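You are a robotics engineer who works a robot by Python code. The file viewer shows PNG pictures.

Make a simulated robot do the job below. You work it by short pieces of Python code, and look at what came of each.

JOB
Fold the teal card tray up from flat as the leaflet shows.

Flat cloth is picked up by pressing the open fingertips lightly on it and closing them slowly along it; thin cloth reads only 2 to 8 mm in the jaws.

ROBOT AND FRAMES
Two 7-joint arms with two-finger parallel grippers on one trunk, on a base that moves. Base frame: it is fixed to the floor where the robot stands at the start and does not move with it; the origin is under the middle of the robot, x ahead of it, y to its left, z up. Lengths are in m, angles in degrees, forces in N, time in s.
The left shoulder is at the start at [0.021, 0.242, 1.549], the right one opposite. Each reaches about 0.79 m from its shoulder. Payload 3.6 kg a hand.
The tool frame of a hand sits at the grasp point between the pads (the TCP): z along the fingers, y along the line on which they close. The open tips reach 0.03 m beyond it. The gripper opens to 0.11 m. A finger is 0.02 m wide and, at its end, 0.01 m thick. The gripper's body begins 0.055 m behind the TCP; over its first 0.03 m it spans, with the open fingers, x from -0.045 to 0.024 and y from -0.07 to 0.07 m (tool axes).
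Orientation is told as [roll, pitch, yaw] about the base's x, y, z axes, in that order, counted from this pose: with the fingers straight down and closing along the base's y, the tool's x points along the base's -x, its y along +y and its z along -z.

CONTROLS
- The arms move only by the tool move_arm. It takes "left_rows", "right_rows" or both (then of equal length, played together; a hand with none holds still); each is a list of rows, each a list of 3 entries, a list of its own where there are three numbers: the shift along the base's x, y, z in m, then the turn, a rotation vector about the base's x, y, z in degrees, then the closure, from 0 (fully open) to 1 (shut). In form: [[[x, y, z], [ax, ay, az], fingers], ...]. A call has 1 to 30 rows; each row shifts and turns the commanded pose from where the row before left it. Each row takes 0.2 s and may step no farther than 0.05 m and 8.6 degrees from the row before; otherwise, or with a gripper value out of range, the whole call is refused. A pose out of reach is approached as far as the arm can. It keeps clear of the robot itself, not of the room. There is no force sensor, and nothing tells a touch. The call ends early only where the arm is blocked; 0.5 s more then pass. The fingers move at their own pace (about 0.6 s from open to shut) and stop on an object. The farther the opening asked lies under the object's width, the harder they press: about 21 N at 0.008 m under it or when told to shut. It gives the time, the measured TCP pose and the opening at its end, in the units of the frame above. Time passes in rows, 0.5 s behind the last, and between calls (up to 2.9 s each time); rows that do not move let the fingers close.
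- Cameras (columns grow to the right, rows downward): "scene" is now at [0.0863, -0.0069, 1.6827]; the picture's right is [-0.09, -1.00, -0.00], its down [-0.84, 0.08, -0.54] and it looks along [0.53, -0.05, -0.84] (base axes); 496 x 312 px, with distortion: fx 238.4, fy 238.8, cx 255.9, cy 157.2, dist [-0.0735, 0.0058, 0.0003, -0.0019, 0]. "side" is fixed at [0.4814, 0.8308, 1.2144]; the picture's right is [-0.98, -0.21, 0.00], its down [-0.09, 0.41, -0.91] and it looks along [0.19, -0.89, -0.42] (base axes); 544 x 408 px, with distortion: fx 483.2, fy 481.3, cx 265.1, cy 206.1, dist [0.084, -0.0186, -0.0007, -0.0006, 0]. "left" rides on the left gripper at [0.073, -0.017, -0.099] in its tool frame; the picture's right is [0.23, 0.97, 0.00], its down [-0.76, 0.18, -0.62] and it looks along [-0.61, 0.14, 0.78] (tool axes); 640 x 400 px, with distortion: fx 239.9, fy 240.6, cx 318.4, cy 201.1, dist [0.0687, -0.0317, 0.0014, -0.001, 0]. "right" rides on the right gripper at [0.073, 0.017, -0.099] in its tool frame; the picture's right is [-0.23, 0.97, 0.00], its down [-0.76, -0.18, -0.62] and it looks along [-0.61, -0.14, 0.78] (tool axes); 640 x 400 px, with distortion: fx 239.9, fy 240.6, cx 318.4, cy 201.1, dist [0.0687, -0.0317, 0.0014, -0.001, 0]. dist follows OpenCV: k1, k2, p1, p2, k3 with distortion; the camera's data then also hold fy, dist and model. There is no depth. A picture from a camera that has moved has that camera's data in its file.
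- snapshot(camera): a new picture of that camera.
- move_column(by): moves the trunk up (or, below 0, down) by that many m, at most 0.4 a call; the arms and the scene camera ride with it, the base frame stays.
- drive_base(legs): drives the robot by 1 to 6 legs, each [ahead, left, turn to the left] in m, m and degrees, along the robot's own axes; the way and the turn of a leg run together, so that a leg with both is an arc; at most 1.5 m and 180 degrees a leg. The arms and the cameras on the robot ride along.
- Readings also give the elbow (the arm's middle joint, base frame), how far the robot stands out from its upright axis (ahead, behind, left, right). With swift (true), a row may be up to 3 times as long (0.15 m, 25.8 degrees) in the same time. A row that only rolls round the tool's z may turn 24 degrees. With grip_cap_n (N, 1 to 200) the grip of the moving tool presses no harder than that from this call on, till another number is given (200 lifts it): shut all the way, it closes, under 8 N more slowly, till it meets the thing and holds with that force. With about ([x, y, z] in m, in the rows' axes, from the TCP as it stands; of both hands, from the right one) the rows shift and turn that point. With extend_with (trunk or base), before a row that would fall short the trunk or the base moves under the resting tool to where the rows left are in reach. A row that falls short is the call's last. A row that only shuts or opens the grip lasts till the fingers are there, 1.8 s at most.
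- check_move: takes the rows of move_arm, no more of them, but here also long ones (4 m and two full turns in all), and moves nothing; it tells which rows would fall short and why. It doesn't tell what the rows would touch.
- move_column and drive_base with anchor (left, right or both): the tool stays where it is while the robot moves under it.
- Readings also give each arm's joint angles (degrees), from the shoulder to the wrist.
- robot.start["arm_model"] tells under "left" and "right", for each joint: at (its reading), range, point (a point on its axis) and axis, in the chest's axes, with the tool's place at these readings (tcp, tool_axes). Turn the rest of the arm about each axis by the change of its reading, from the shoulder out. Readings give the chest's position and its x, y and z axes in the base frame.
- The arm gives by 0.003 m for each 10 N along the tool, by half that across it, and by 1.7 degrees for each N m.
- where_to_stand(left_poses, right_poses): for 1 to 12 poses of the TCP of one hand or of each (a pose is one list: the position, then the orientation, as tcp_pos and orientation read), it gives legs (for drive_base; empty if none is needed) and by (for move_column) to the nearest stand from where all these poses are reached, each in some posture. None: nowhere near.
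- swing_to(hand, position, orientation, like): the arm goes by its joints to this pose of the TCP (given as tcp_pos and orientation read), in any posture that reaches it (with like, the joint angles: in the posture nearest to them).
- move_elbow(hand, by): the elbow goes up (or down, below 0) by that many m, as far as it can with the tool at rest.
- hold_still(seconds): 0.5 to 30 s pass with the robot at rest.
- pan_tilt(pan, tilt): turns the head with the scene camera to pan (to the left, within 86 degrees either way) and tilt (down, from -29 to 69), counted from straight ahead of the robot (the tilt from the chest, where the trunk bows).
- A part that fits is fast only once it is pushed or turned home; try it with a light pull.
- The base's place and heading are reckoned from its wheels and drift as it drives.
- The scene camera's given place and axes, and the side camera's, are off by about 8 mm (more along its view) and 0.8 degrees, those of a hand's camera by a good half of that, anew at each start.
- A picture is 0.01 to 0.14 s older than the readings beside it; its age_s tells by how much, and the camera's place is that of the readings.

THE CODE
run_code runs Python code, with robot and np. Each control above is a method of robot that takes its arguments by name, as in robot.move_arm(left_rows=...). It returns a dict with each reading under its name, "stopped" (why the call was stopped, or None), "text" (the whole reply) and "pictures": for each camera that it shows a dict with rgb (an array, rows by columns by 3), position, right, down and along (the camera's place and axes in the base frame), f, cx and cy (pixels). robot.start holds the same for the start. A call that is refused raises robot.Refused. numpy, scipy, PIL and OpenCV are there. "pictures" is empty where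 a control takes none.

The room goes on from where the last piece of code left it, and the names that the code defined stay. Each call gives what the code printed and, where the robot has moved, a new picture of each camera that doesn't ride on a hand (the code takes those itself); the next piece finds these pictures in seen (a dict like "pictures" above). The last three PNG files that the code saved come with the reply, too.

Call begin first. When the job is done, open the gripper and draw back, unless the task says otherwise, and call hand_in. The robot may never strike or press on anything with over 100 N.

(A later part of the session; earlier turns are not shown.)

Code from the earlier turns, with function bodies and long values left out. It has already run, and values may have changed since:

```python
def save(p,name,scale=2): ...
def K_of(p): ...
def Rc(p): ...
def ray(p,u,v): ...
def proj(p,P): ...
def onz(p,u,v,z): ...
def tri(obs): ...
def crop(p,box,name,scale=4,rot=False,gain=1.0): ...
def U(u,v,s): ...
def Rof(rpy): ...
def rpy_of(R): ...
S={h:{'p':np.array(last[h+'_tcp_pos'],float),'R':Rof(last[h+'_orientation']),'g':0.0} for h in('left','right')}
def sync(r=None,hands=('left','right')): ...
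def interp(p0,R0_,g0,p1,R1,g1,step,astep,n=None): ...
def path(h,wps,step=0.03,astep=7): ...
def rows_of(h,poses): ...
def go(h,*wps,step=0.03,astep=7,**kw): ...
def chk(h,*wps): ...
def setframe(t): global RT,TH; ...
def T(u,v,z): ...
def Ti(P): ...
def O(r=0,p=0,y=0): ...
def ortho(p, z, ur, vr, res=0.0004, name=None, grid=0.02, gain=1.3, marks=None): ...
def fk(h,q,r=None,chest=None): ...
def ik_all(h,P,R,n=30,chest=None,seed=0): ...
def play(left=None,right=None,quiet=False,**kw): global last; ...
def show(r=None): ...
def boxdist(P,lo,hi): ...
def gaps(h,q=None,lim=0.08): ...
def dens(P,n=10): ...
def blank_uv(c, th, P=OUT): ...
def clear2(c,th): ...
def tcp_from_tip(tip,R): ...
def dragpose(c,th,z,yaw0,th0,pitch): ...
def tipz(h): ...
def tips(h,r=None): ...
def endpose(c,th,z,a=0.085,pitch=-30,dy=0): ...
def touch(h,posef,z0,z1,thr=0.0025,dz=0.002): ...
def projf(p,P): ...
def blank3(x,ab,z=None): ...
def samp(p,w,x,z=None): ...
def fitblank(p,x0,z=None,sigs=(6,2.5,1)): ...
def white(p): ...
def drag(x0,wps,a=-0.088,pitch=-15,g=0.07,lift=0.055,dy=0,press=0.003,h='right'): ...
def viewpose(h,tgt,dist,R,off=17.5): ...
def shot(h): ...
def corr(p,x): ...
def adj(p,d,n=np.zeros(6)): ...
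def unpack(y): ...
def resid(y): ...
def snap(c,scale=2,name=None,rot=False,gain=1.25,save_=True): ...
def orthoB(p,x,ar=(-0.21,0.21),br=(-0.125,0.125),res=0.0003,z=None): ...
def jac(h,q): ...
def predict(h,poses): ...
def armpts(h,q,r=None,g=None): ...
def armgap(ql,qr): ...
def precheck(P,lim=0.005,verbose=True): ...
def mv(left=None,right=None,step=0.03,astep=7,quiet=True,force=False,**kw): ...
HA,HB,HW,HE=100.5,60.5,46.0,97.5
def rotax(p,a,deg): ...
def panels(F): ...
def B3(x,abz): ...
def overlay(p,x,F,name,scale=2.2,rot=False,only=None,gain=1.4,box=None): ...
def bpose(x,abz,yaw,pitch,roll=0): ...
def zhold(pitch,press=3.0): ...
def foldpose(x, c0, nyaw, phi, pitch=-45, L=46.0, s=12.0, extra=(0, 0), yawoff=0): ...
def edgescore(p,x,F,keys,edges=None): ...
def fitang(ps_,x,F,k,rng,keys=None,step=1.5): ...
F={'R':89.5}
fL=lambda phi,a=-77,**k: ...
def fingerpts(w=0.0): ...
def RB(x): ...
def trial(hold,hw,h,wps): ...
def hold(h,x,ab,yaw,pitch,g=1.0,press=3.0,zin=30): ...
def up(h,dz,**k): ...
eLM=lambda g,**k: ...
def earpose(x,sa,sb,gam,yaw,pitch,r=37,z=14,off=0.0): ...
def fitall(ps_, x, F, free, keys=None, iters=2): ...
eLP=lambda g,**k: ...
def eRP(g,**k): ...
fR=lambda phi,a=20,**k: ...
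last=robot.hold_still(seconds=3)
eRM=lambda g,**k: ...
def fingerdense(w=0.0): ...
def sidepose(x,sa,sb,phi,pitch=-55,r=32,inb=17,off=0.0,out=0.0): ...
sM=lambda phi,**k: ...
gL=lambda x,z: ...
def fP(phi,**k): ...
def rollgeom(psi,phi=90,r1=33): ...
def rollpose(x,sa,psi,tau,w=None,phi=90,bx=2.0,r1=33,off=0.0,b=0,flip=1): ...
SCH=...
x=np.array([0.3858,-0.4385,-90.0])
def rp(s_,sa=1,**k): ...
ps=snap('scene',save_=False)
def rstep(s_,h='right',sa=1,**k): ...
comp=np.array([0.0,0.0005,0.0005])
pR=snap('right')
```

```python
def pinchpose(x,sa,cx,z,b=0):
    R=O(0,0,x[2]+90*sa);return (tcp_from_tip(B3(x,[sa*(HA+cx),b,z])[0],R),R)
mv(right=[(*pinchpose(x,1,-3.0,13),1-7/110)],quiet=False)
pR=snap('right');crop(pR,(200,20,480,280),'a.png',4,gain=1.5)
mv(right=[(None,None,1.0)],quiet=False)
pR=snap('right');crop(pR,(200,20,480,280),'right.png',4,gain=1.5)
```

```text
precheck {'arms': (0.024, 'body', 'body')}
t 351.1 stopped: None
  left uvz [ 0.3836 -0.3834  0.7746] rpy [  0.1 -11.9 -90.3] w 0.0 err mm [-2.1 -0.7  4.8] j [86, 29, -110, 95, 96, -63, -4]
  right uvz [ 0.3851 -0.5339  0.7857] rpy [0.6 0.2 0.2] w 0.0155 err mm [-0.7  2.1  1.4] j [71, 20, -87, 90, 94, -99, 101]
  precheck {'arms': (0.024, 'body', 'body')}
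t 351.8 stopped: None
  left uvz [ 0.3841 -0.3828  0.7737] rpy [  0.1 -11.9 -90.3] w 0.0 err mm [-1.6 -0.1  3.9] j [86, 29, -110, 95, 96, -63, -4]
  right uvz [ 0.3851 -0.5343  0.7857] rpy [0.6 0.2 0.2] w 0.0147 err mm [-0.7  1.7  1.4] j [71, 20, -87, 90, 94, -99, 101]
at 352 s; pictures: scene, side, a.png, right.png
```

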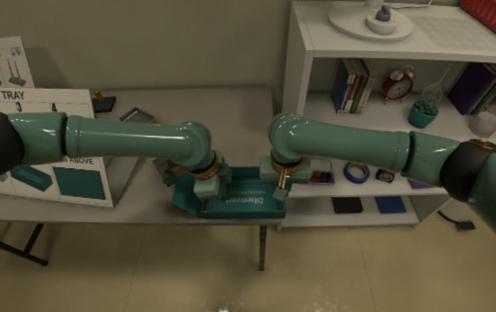

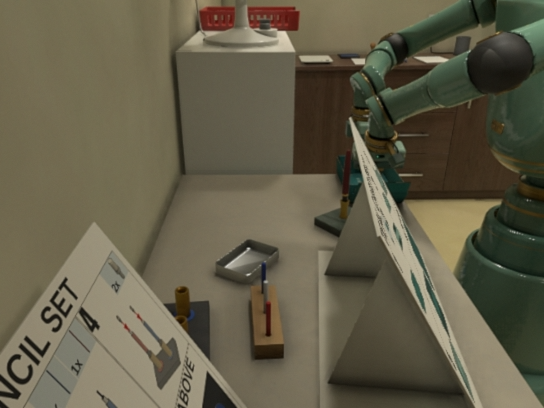

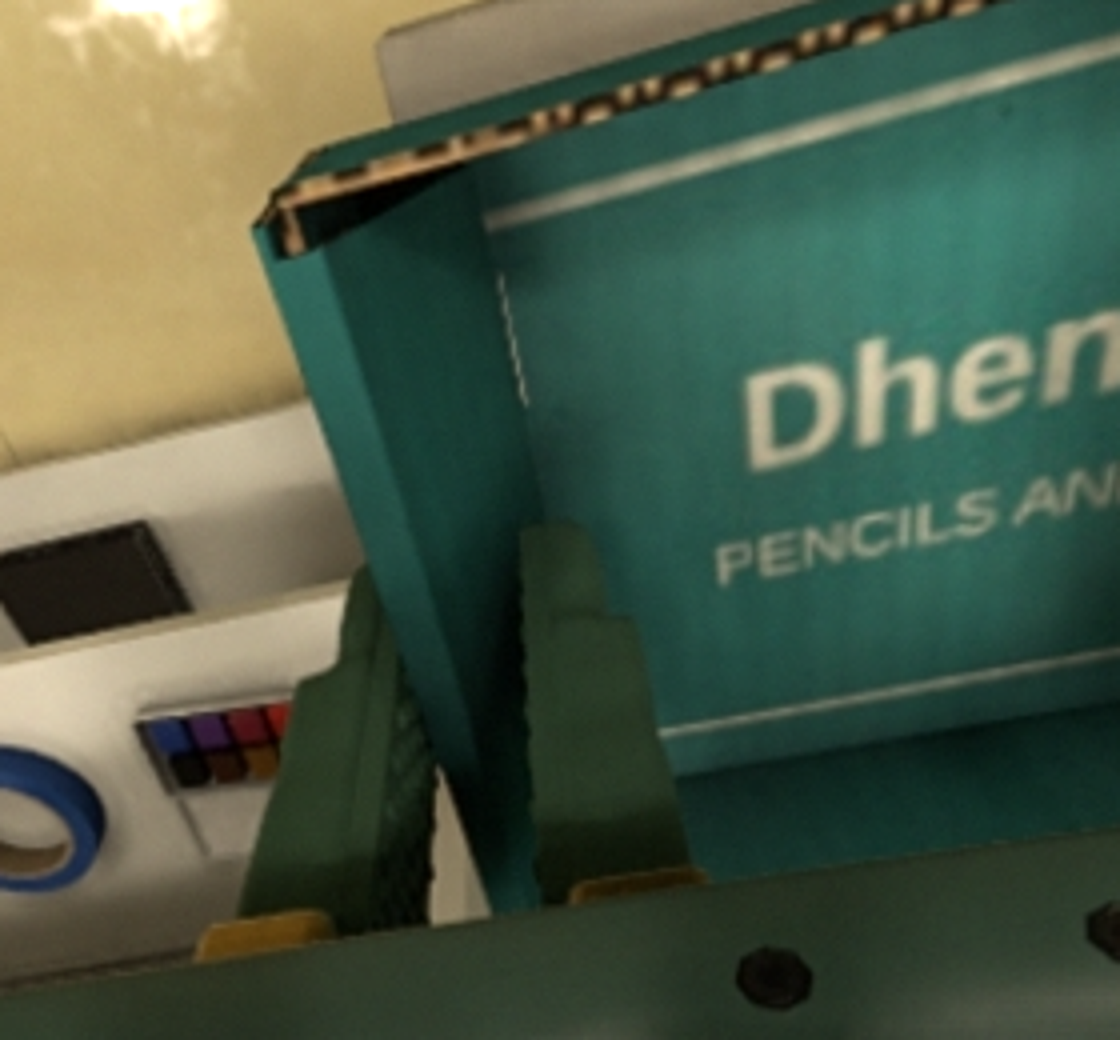

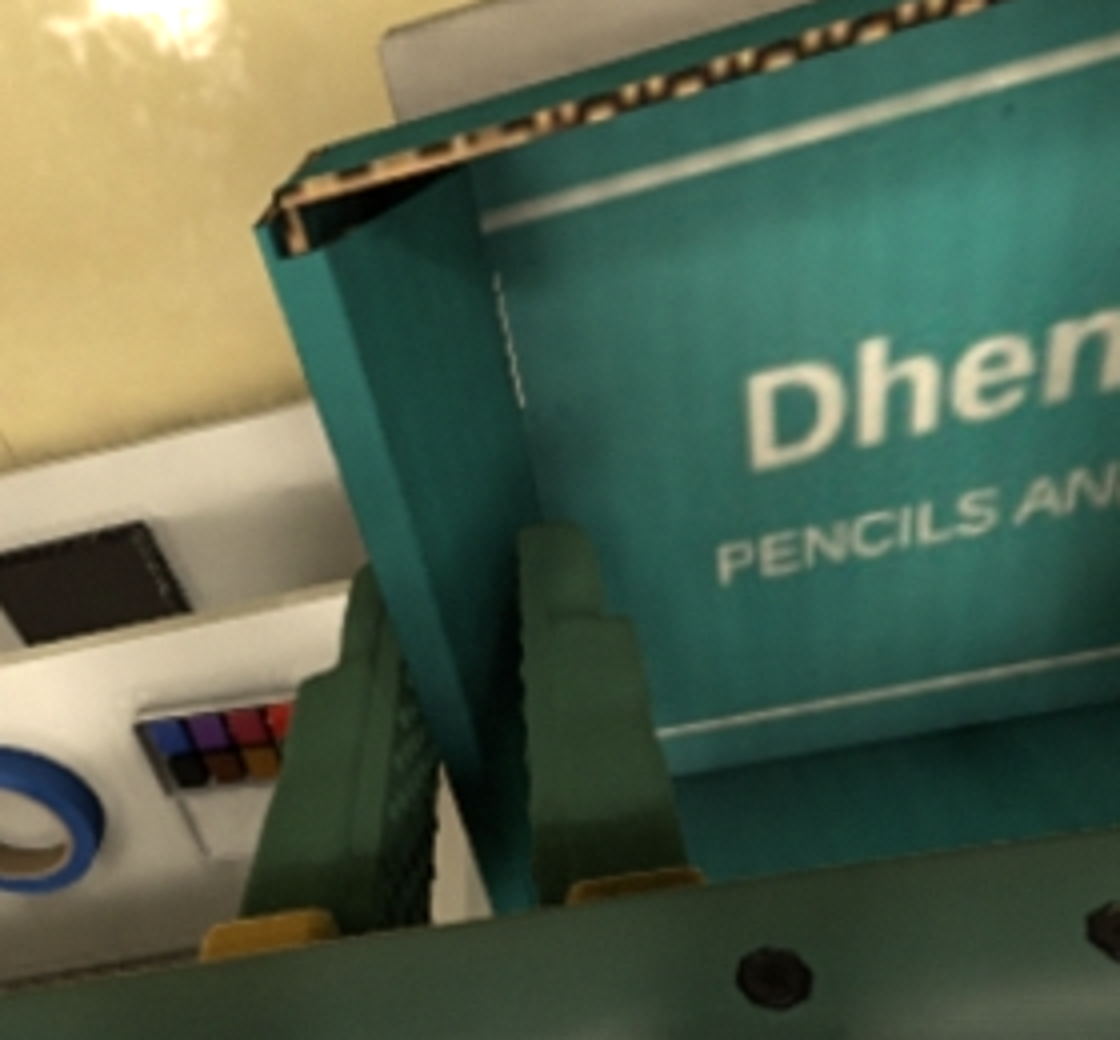

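```python
def st(tag=''):
    e=lambda h:(Ti(np.array(last[h+'_tcp_pos'])-S[h]['p'])*1000).round(1)
    print(tag,'w',last['right_grip_width'],'err',e('right'),'roll',rpy_of(RT.T@Rof(last['right_orientation'])).round(1)[0],'hold err',e('left'))
def tiltpose(x,sa,cx,z,tau,b=0):
    R=O(tau,0,x[2]+90*sa);return (tcp_from_tip(B3(x,[sa*(HA+cx),b,z])[0],R),R)
last=robot.hold_still(seconds=1.5);st('wait')
for tau in(2,4,6):
    play(right=path('right',[(*tiltpose(x,1,-3.0,13.5,tau),1.0)],0.004,2),quiet=True);st(tau)
    if last['right_grip_width']<0.0095: break
pR=snap('right');crop(pR,(200,20,480,280),'right.png',4,gain=1.5)
```

```text
wait w 0.0145 err [-0.8  1.4  2.5] roll 0.6 hold err [-1.6 -0.2  3.9]
2 w 0.0114 err [ 0.  -0.6  2.8] roll 2.5 hold err [-1.6 -0.3  3.9]
4 w 0.0091 err [-0.2 -0.6  2.7] roll 4.0 hold err [-1.6 -0.3  3.9]
at 355 s; pictures: scene, side, right.png
```

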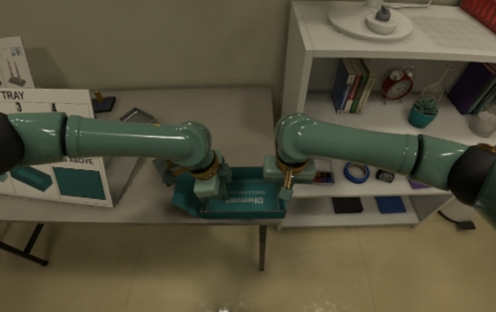

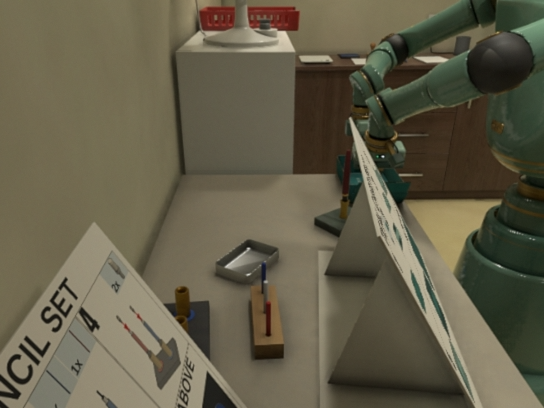

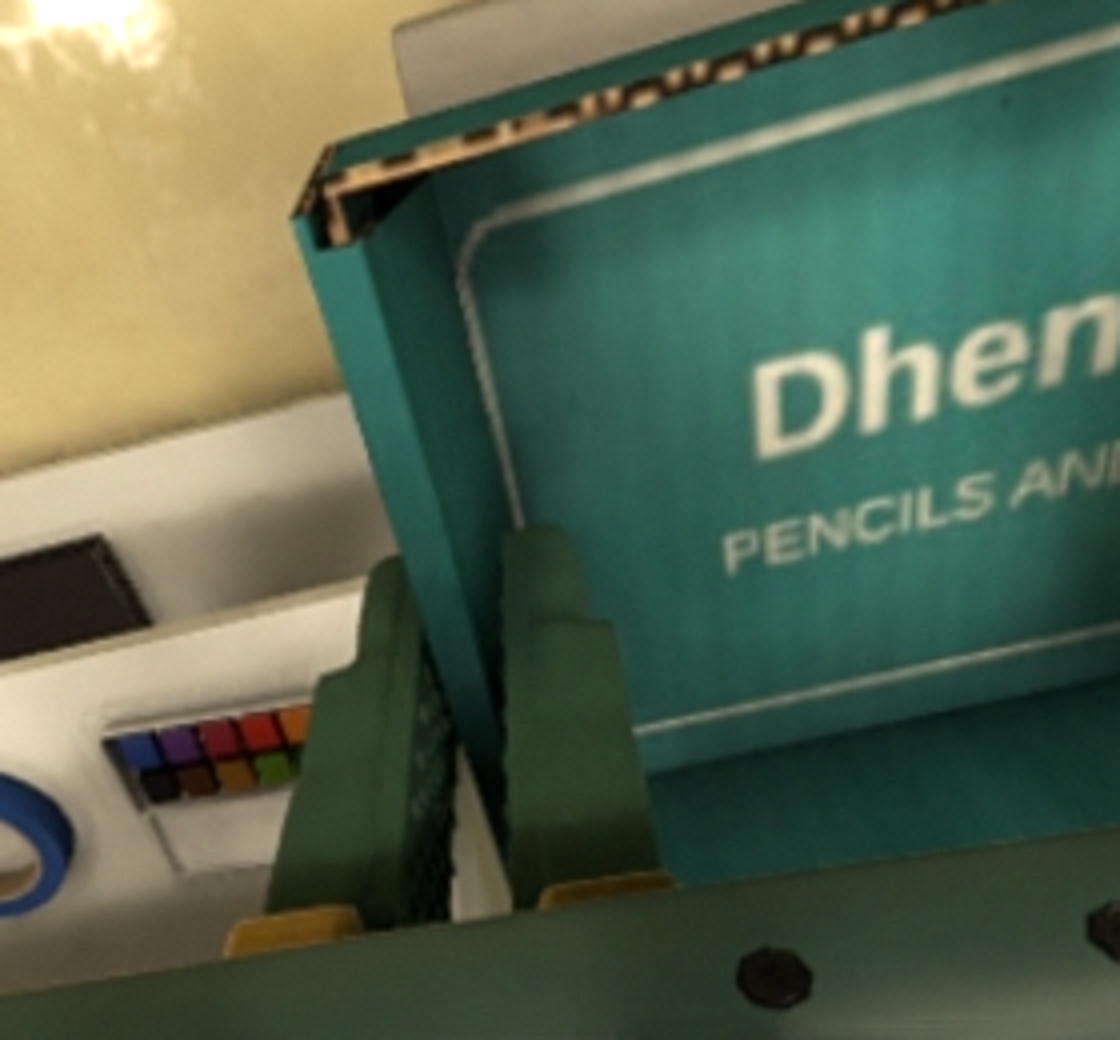

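```python
for z,tau in((15,4),(16.5,4),(17.5,4)):
    play(right=path('right',[(*tiltpose(x,1,-3.0,z,tau),1.0)],0.004,2),quiet=True);st((z,tau))
pR=snap('right');crop(pR,(200,20,480,280),'right.png',4,gain=1.5)
```

```text
(15, 4) w 0.0091 err [-0.2 -0.7  1.2] roll 4.0 hold err [-1.6 -0.3  3.9]
(16.5, 4) w 0.009 err [-0.4 -0.6 -0.2] roll 4.0 hold err [-1.6 -0.3  3.9]
(17.5, 4) w 0.009 err [-1.6 -1.2 -0. ] roll 4.0 hold err [-1.7 -0.4  4. ]
at 356 s; pictures: scene, side, right.png
```

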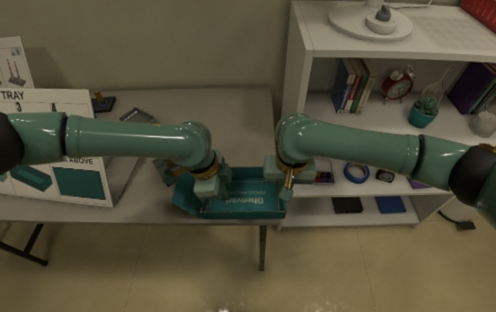

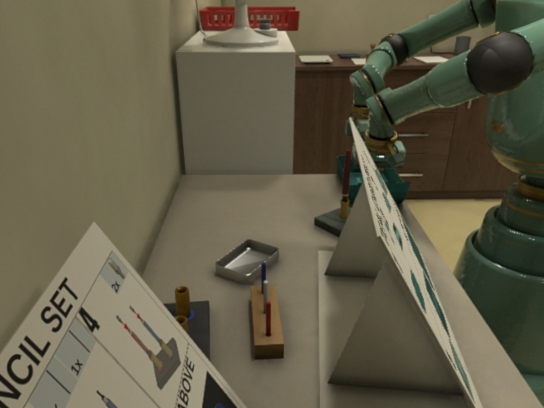

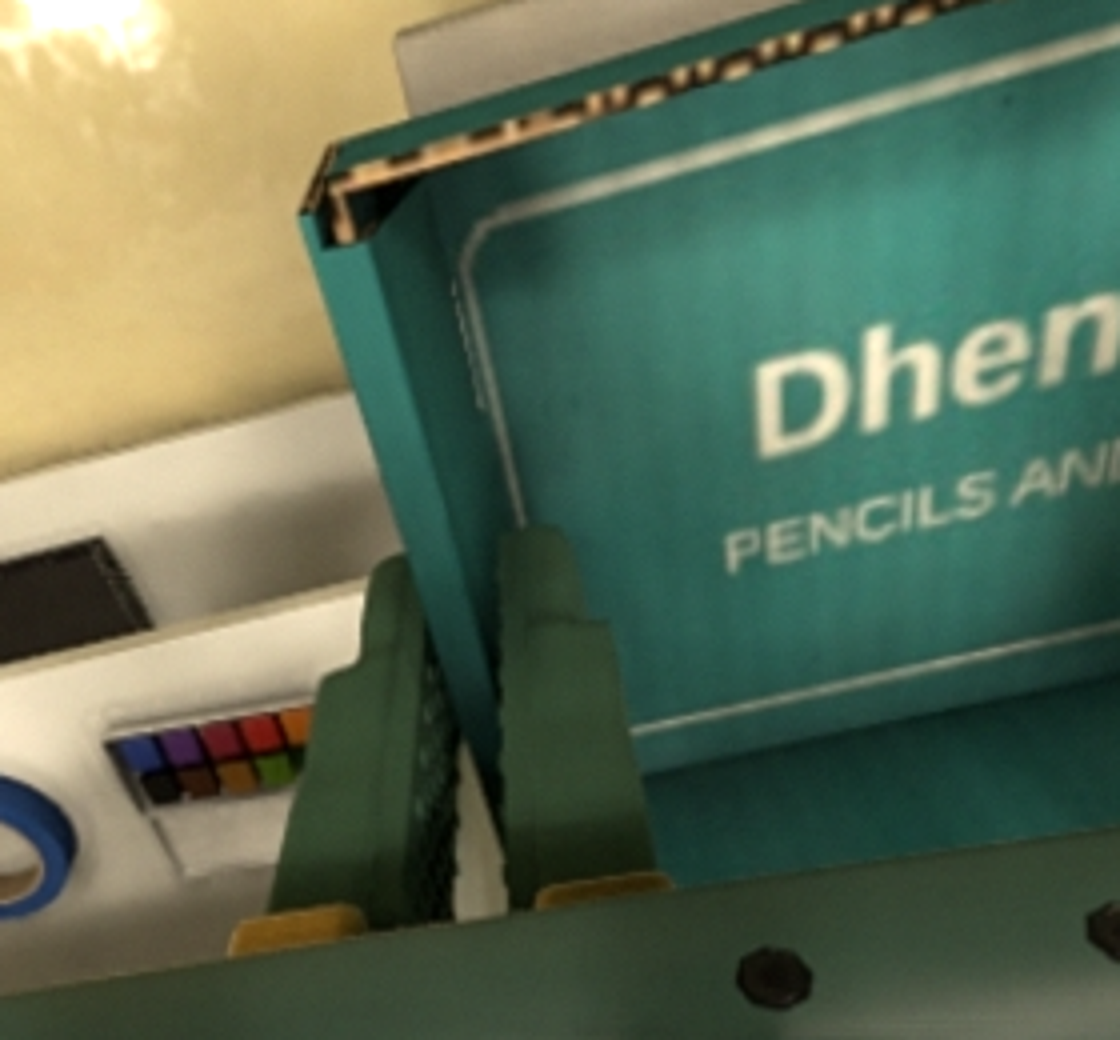

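```python
play(right=path('right',[(None,None,1-15/110)]),quiet=True);st('open')
pR=snap('right');crop(pR,(200,20,480,280),'a.png',4,gain=1.5)
play(right=path('right',[tiltpose(x,1,-3.5,16,-3),tiltpose(x,1,-3.5,8,-3)],0.004,3),quiet=True);st('low')
play(right=path('right',[(None,None,1.0)]),quiet=True);st('shut')
pR=snap('right');crop(pR,(200,20,480,280),'right.png',4,gain=1.5)
```

```text
open w 0.0148 err [-1.4 -0.9 -0.8] roll 4.0 hold err [-1.7 -0.3  3.9]
low w 0.0157 err [-0.2 -0.5  0.5] roll -3.0 hold err [-1.7 -0.3  3.9]
shut w 0.0068 err [-0.8 -2.2  0.6] roll -2.8 hold err [-1.2  0.5  3.4]
at 359 s; pictures: scene, side, a.png, right.png
```

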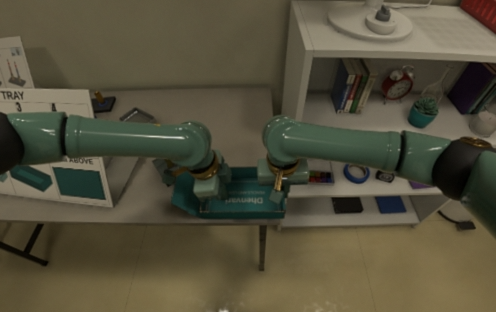

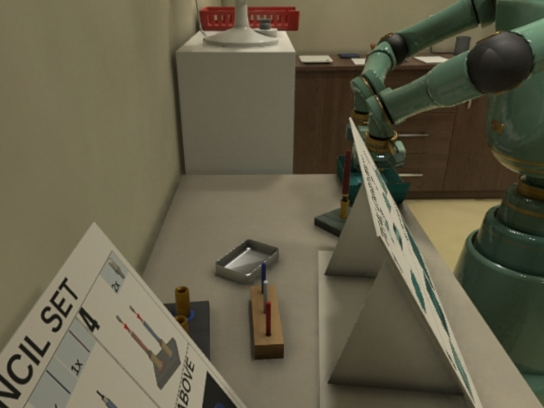

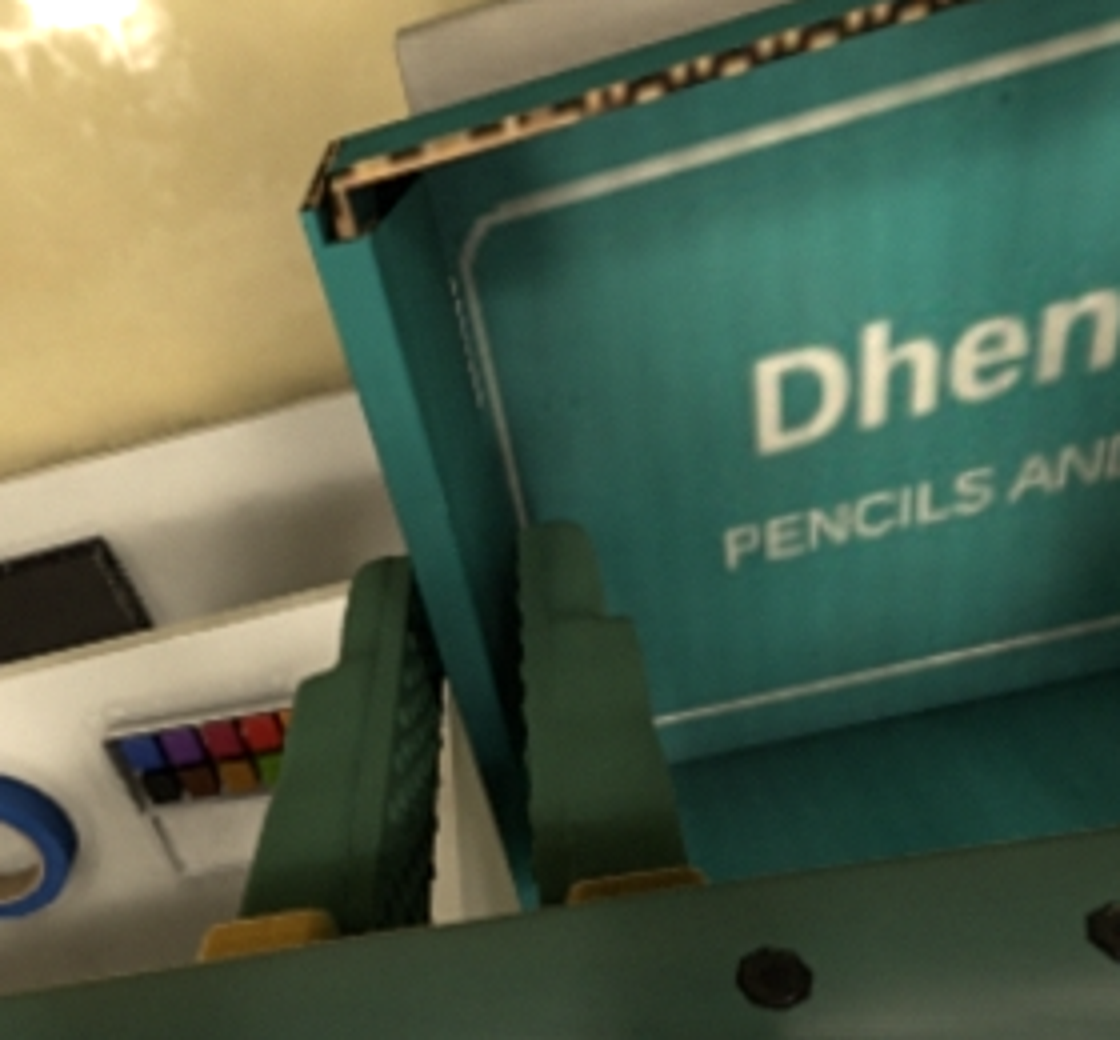

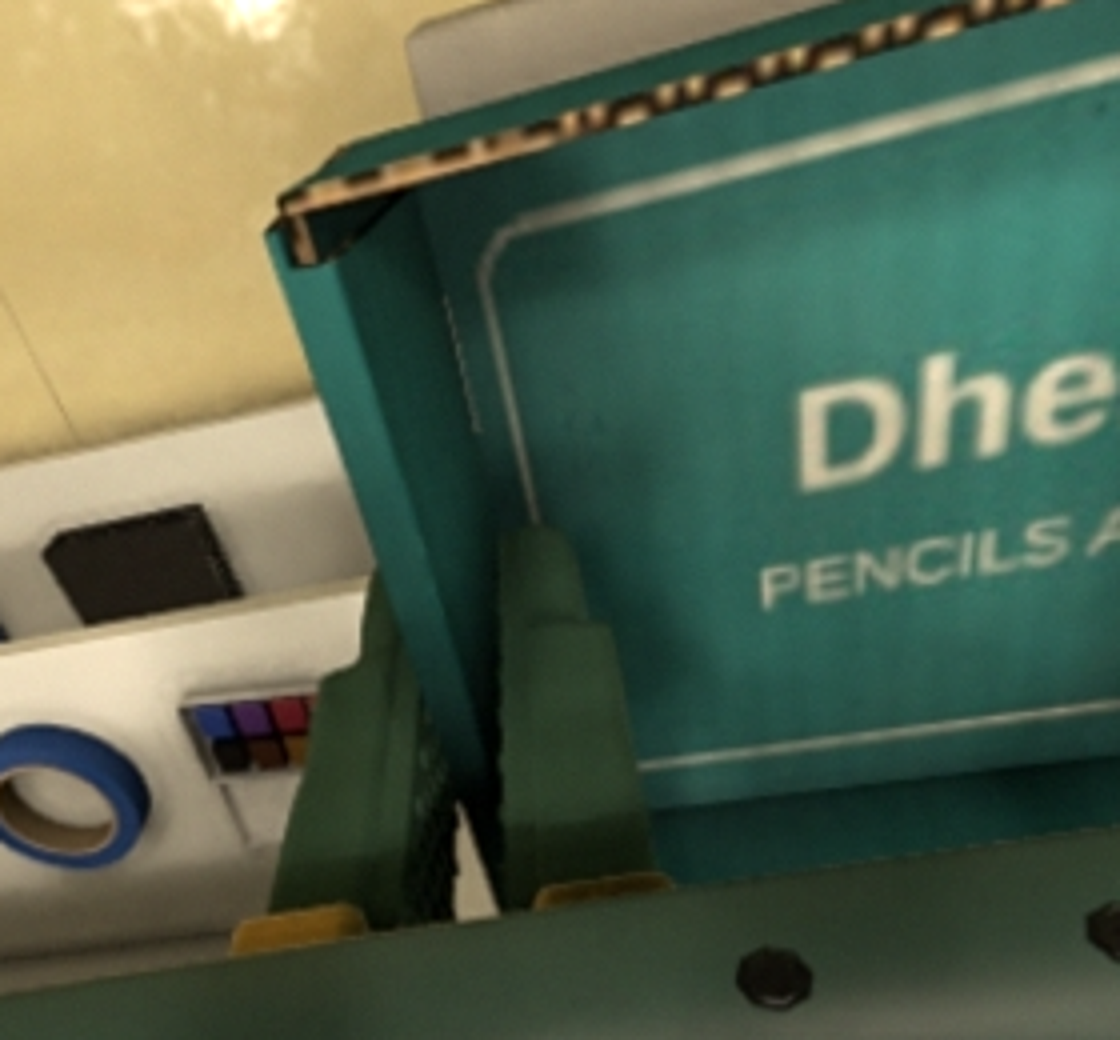

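```python
for cx,tau in((-1.5,-3),(0,-2),(0,0)):
    play(right=path('right',[(*tiltpose(x,1,cx,8,tau),1.0)],0.004,2),quiet=True);st((cx,tau))
pR=snap('right');crop(pR,(200,20,480,280),'a.png',4,gain=1.5)
play(right=path('right',[tiltpose(x,1,-2,8.5,0)],0.004,2),quiet=True);st('centre')
play(right=path('right',[(None,None,1-30/110)]),quiet=True);st('open')
pR=snap('right');crop(pR,(200,20,480,280),'right.png',4,gain=1.5)
```

```text
(-1.5, -3) w 0.007 err [-0.9 -0.3  0.6] roll -2.7 hold err [-1.1  0.6  3.3]
(0, -2) w 0.0062 err [-0.3  1.3  0.3] roll -1.7 hold err [-1.3  0.5  3.3]
(0, 0) w 0.0061 err [-0.8  0.6 -0.5] roll -0.2 hold err [-1.2  0.   3.3]
centre w 0.006 err [-0.8 -1.4 -1. ] roll -0.3 hold err [-1.8 -0.2  3.4]
open w 0.0302 err [-0.6 -1.7 -1.4] roll -0.3 hold err [-1.8 -0.2  3.4]
at 361 s; pictures: scene, side, a.png, right.png
```

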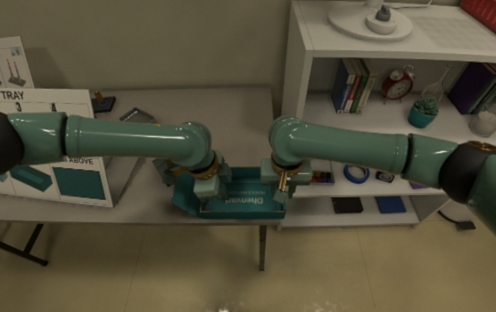

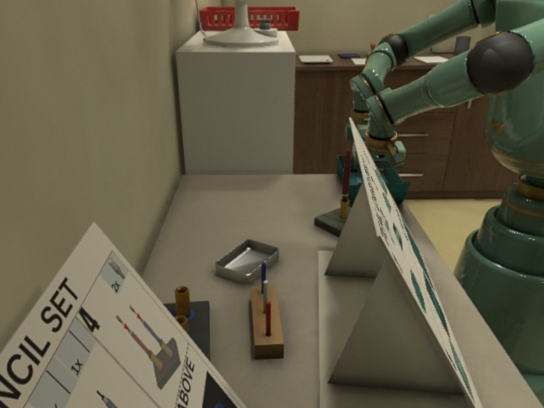

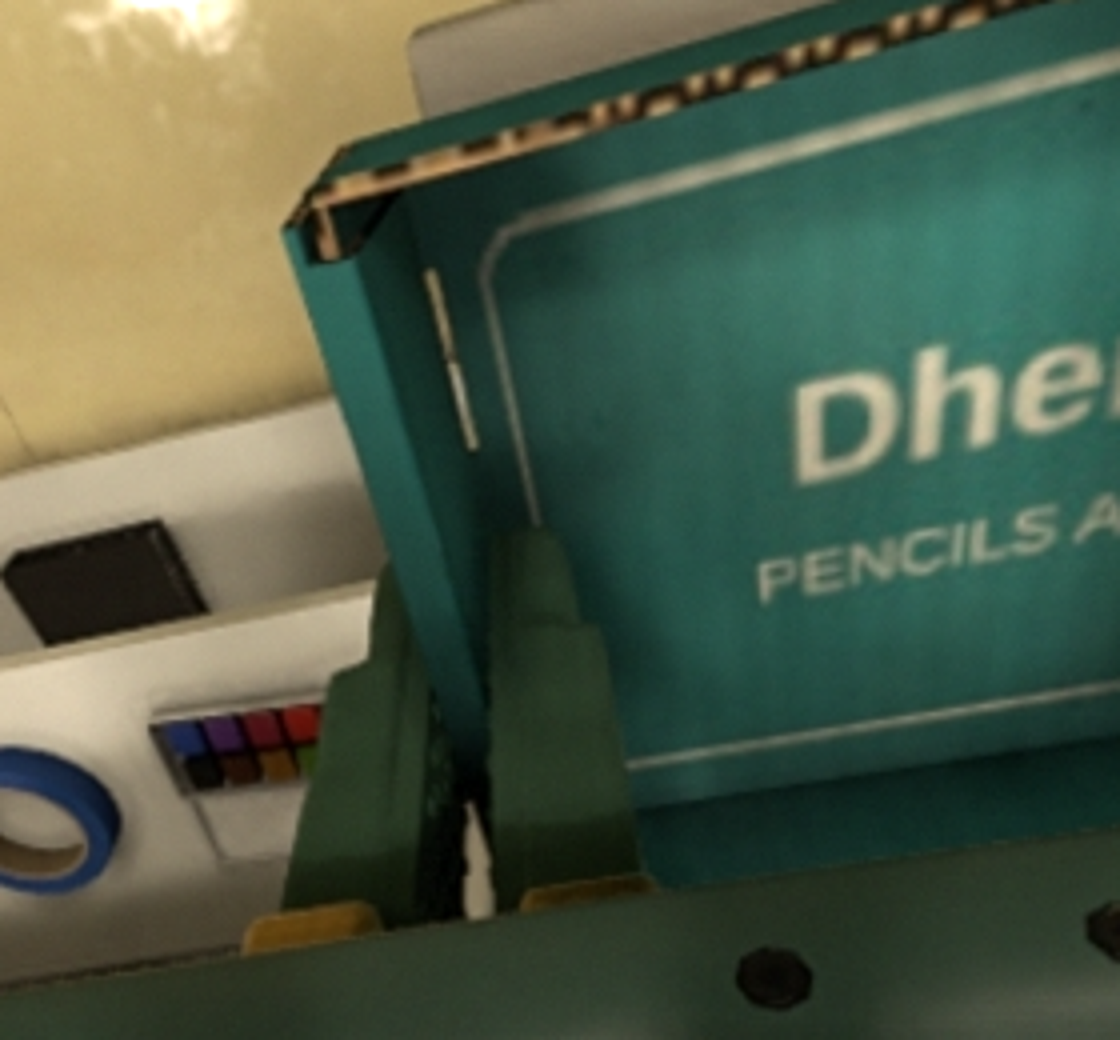

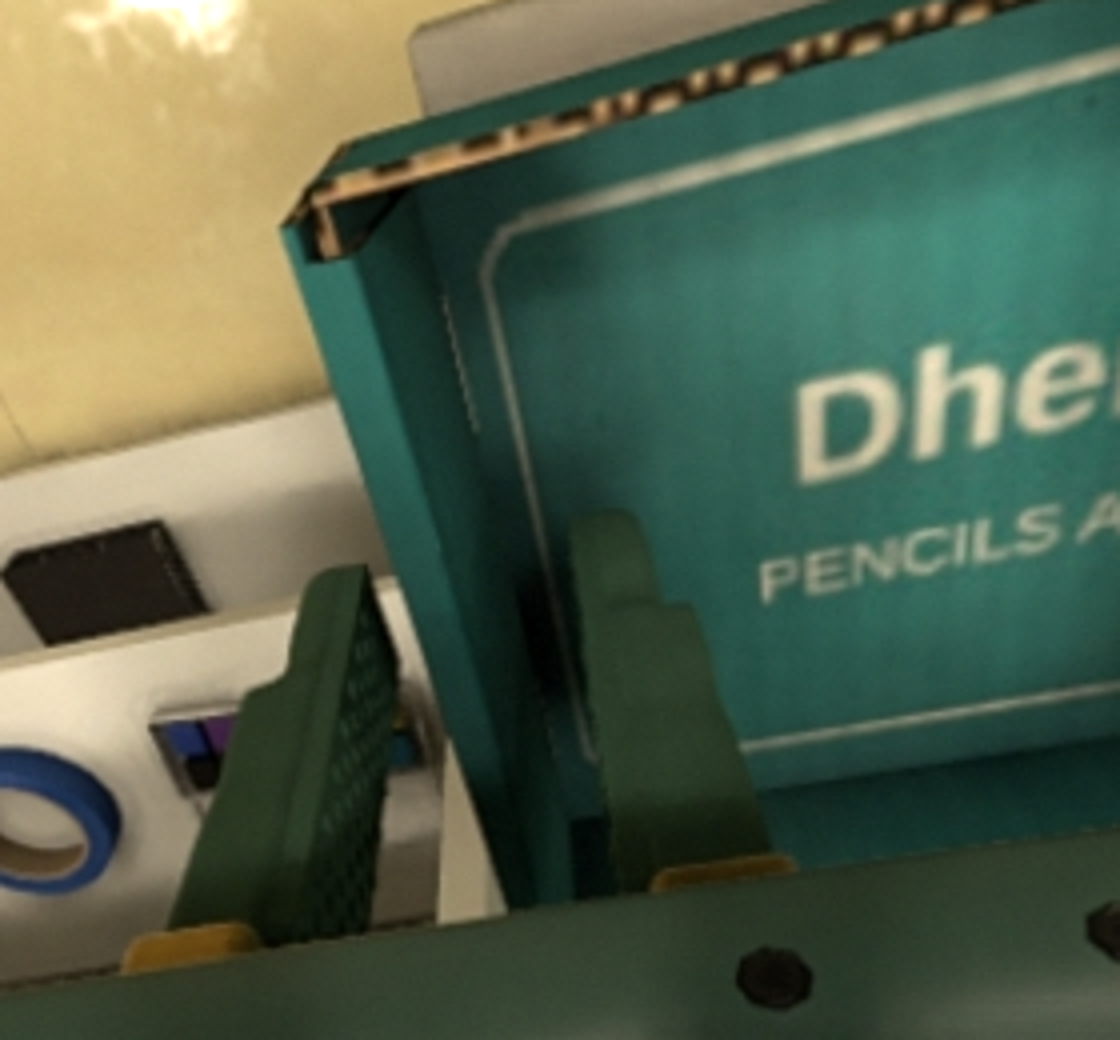

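```python
F.update(P=90,Pi=180,RP=90,LP=90)
up('left',0.025,step=0.008);mv(left=[bpose(x,(-40,0,110),0,-12)],step=0.02)
pL=snap('left');xx,s=fitblank(pL,x);print(xx,s);overlay(pL,xx,F,'left.png')
if s>0.85: x=xx
mv(left=[(T(0.30,-0.20,0.97),O(0,-20,-40))]);print(gaps('left'))
x1=np.array([0.385,-0.4385,90.0])
xs=[x+(x1-x)*t+np.array([-0.03*np.sin(np.pi*t),0,0]) for t in np.linspace(0,1,13)]
gP=lambda x,z:pinchpose(x,1,-2.7,z)
chk('right',*[gP(w,20) for w in xs]);print(precheck({'right':path('right',[gP(w,20) for w in xs])}))
```

```text
precheck {'arms': (0.028, 'body', 'body')}
  precheck {'arms': (0.031, 'body', 'body')}
[  0.38481206  -0.43997639 -90.3311626 ] 0.9125119457350707
{}
every row is in reach
({}, True)
at 365 s; pictures: scene, side, left.png
```

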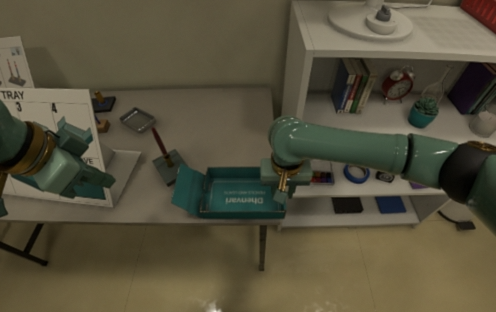

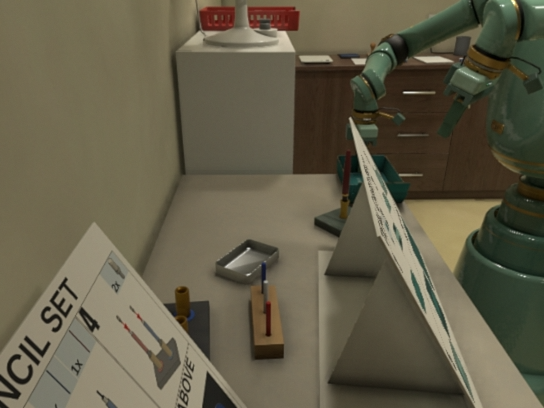

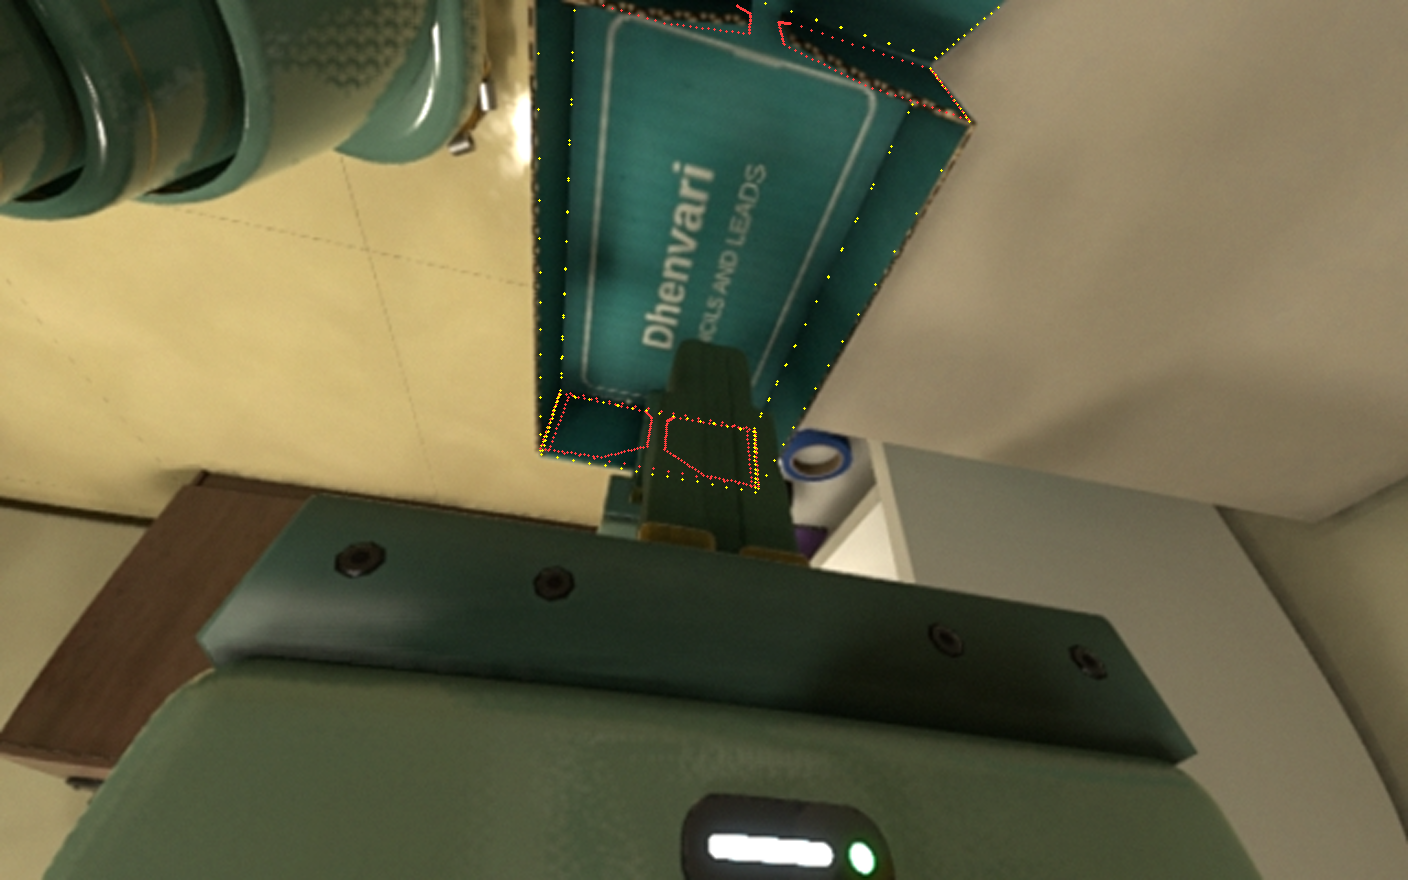

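```python
mv(right=[gP(x,17)],step=0.005)
mv(right=[(None,None,1.0)],grip_cap_n=15);st('grip')
mv(right=[gP(x,20)],step=0.002)
mv(right=[gP(w,20) for w in xs[1:7]],step=0.012,astep=5,quiet=False)
pR=snap('right');overlay(pR,xs[6],F,'a.png')
mv(right=[gP(w,20) for w in xs[7:]],step=0.012,astep=5,quiet=False);print(gaps('right'))
mv(right=[gP(x1,17.5)],step=0.002)
pR=snap('right');xx,s=fitblank(pR,x1);print(xx,s);overlay(pR,xx,F,'right.png')
```

```text
grip w 0.0061 err [-0.2 -0.3  0.3] roll -0.3 hold err [-1.4 -1.3  1.5]
t 373.9 stopped: None
  left uvz [ 0.2988 -0.2011  0.9714] rpy [  0.  -20.  -40.1] w 0.0 err mm [-1.2 -1.1  1.4] j [114, 82, -109, 140, 103, -79, 42]
  right uvz [ 0.4516 -0.4398  0.7909] rpy [-0.5  0.2 90. ] w 0.006 err mm [-1.2 -0.3 -0.4] j [73, -4, -82, 54, 92, -99, -1]
t 379.4 stopped: None
  left uvz [ 0.2988 -0.2011  0.9714] rpy [  0.  -20.  -40.1] w 0.0 err mm [-1.2 -1.1  1.4] j [114, 82, -109, 140, 103, -79, 42]
  right uvz [ 0.3852 -0.3413  0.7907] rpy [ -0.3   0.2 180. ] w 0.006 err mm [ 0.2 -0.6 -0.6] j [71, -18, -84, 50, 90, -100, -81]
{'pen': (0.069, 'body')}
[ 0.38130192 -0.43895418 90.31828151] 0.9556262581816181
at 380 s; pictures: scene, side, a.png, right.png
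```

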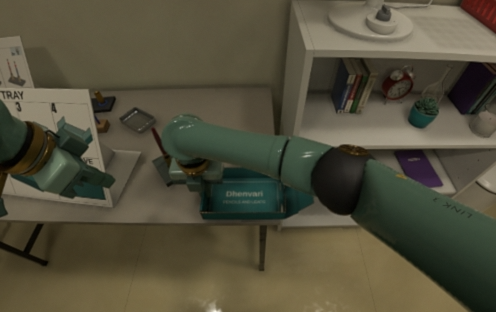

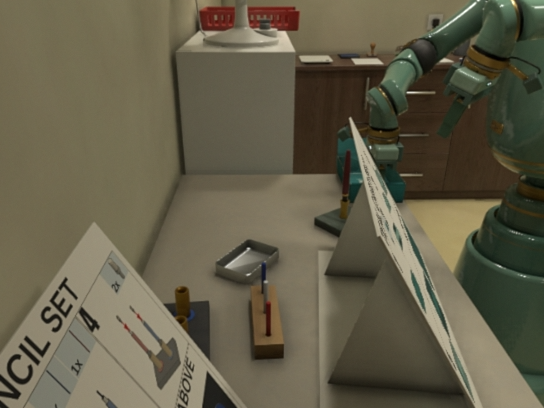

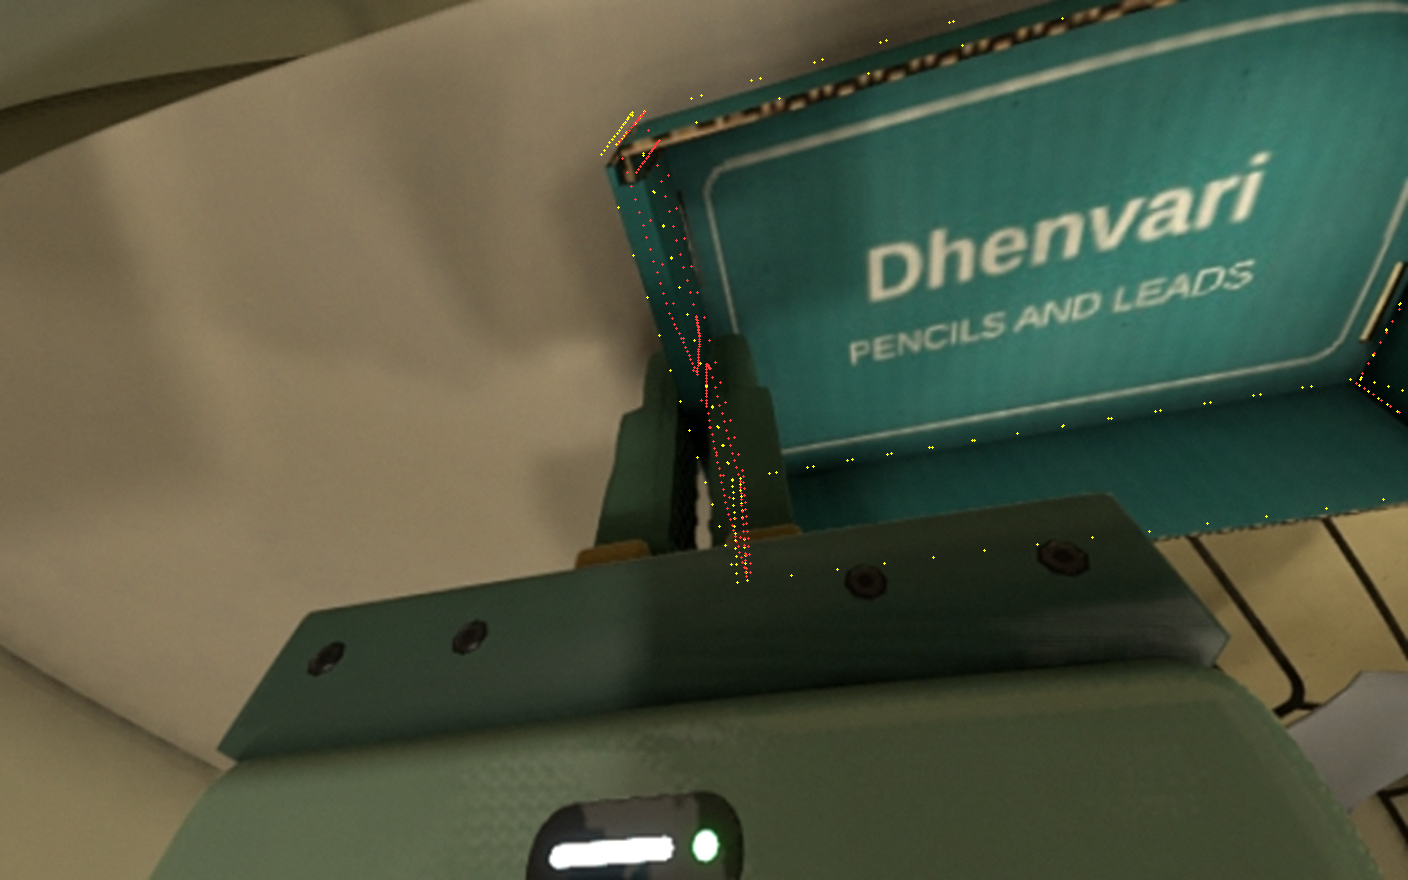

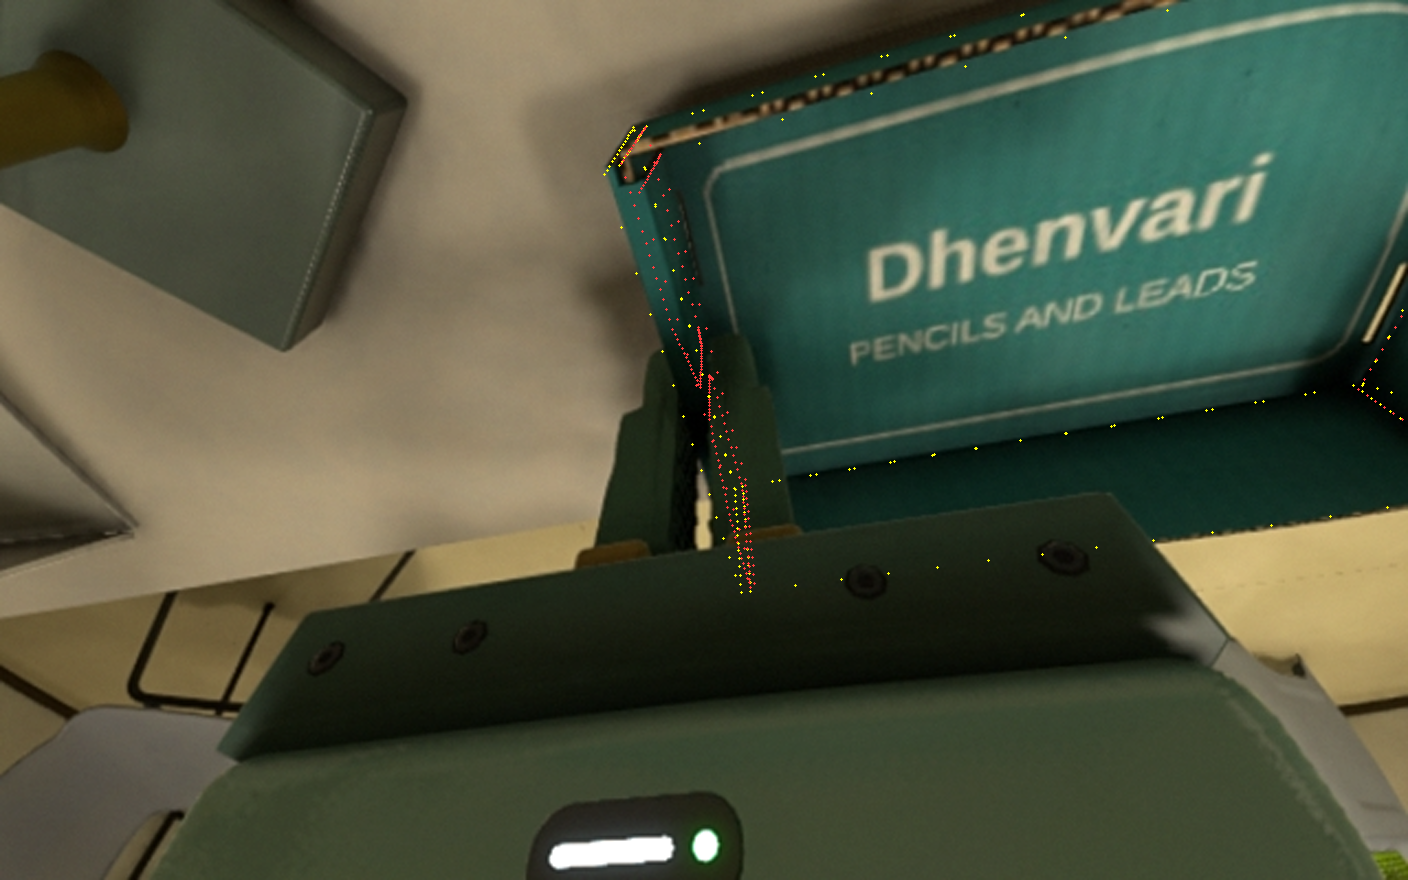

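```python
x=xx
mv(right=[(None,None,1-30/110)],grip_cap_n=200)
mv(right=[gP(x,70)],step=0.015)
mv(right=[bpose(x,(40,0,100),45,-5),bpose(x,(-20,0,115),0,-8),bpose(x,(-90,0,125),-45,-5),bpose(x,(-90,-20,125),-90,-5)])
pR=snap('right');xx,s=fitblank(pR,x);print(xx,s)
for k,r_ in(('L',(75,100)),('R',(75,100)),('LM',(70,110)),('RM',(70,110)),('M',(40,70))): fitang(pR,xx,F,k,r_,step=1)
overlay(pR,xx,F,'right.png')
if s>0.85: x=xx
mv(right=[(T(0.37,-0.68,0.90),O(45,0,0),1-48/110)])
mv(left=[(T(0.35,-0.33,0.92),O(0,-15,-70)),bpose(x,(10,0,100),180,-12)])
pL=snap('left');xl,s=fitblank(pL,x);print(xl,s);overlay(pL,xl,F,'left.png')
```

```text
[ 0.38593408 -0.44108038 89.92419391] 0.9822474756919959
 fit L [(100.0, 0.97), (95.0, 0.49), (75.0, 0.0)]
 fit R [(87.0, 1.27), (95.0, 0.41), (75.0, 0.31)]
 fit LM [(104.0, 1.12), (101.0, 1.08), (75.0, 0.95)]
 fit RM [(88.0, 1.07), (103.0, 1.06), (101.0, 1.04)]
 fit M [(55.0, 0.59), (63.0, 0.55), (70.0, 0.53)]
[ 0.38400247 -0.43837814 89.99376777] 0.968360362338728
at 392 s; pictures: scene, side, right.png, left.png
```

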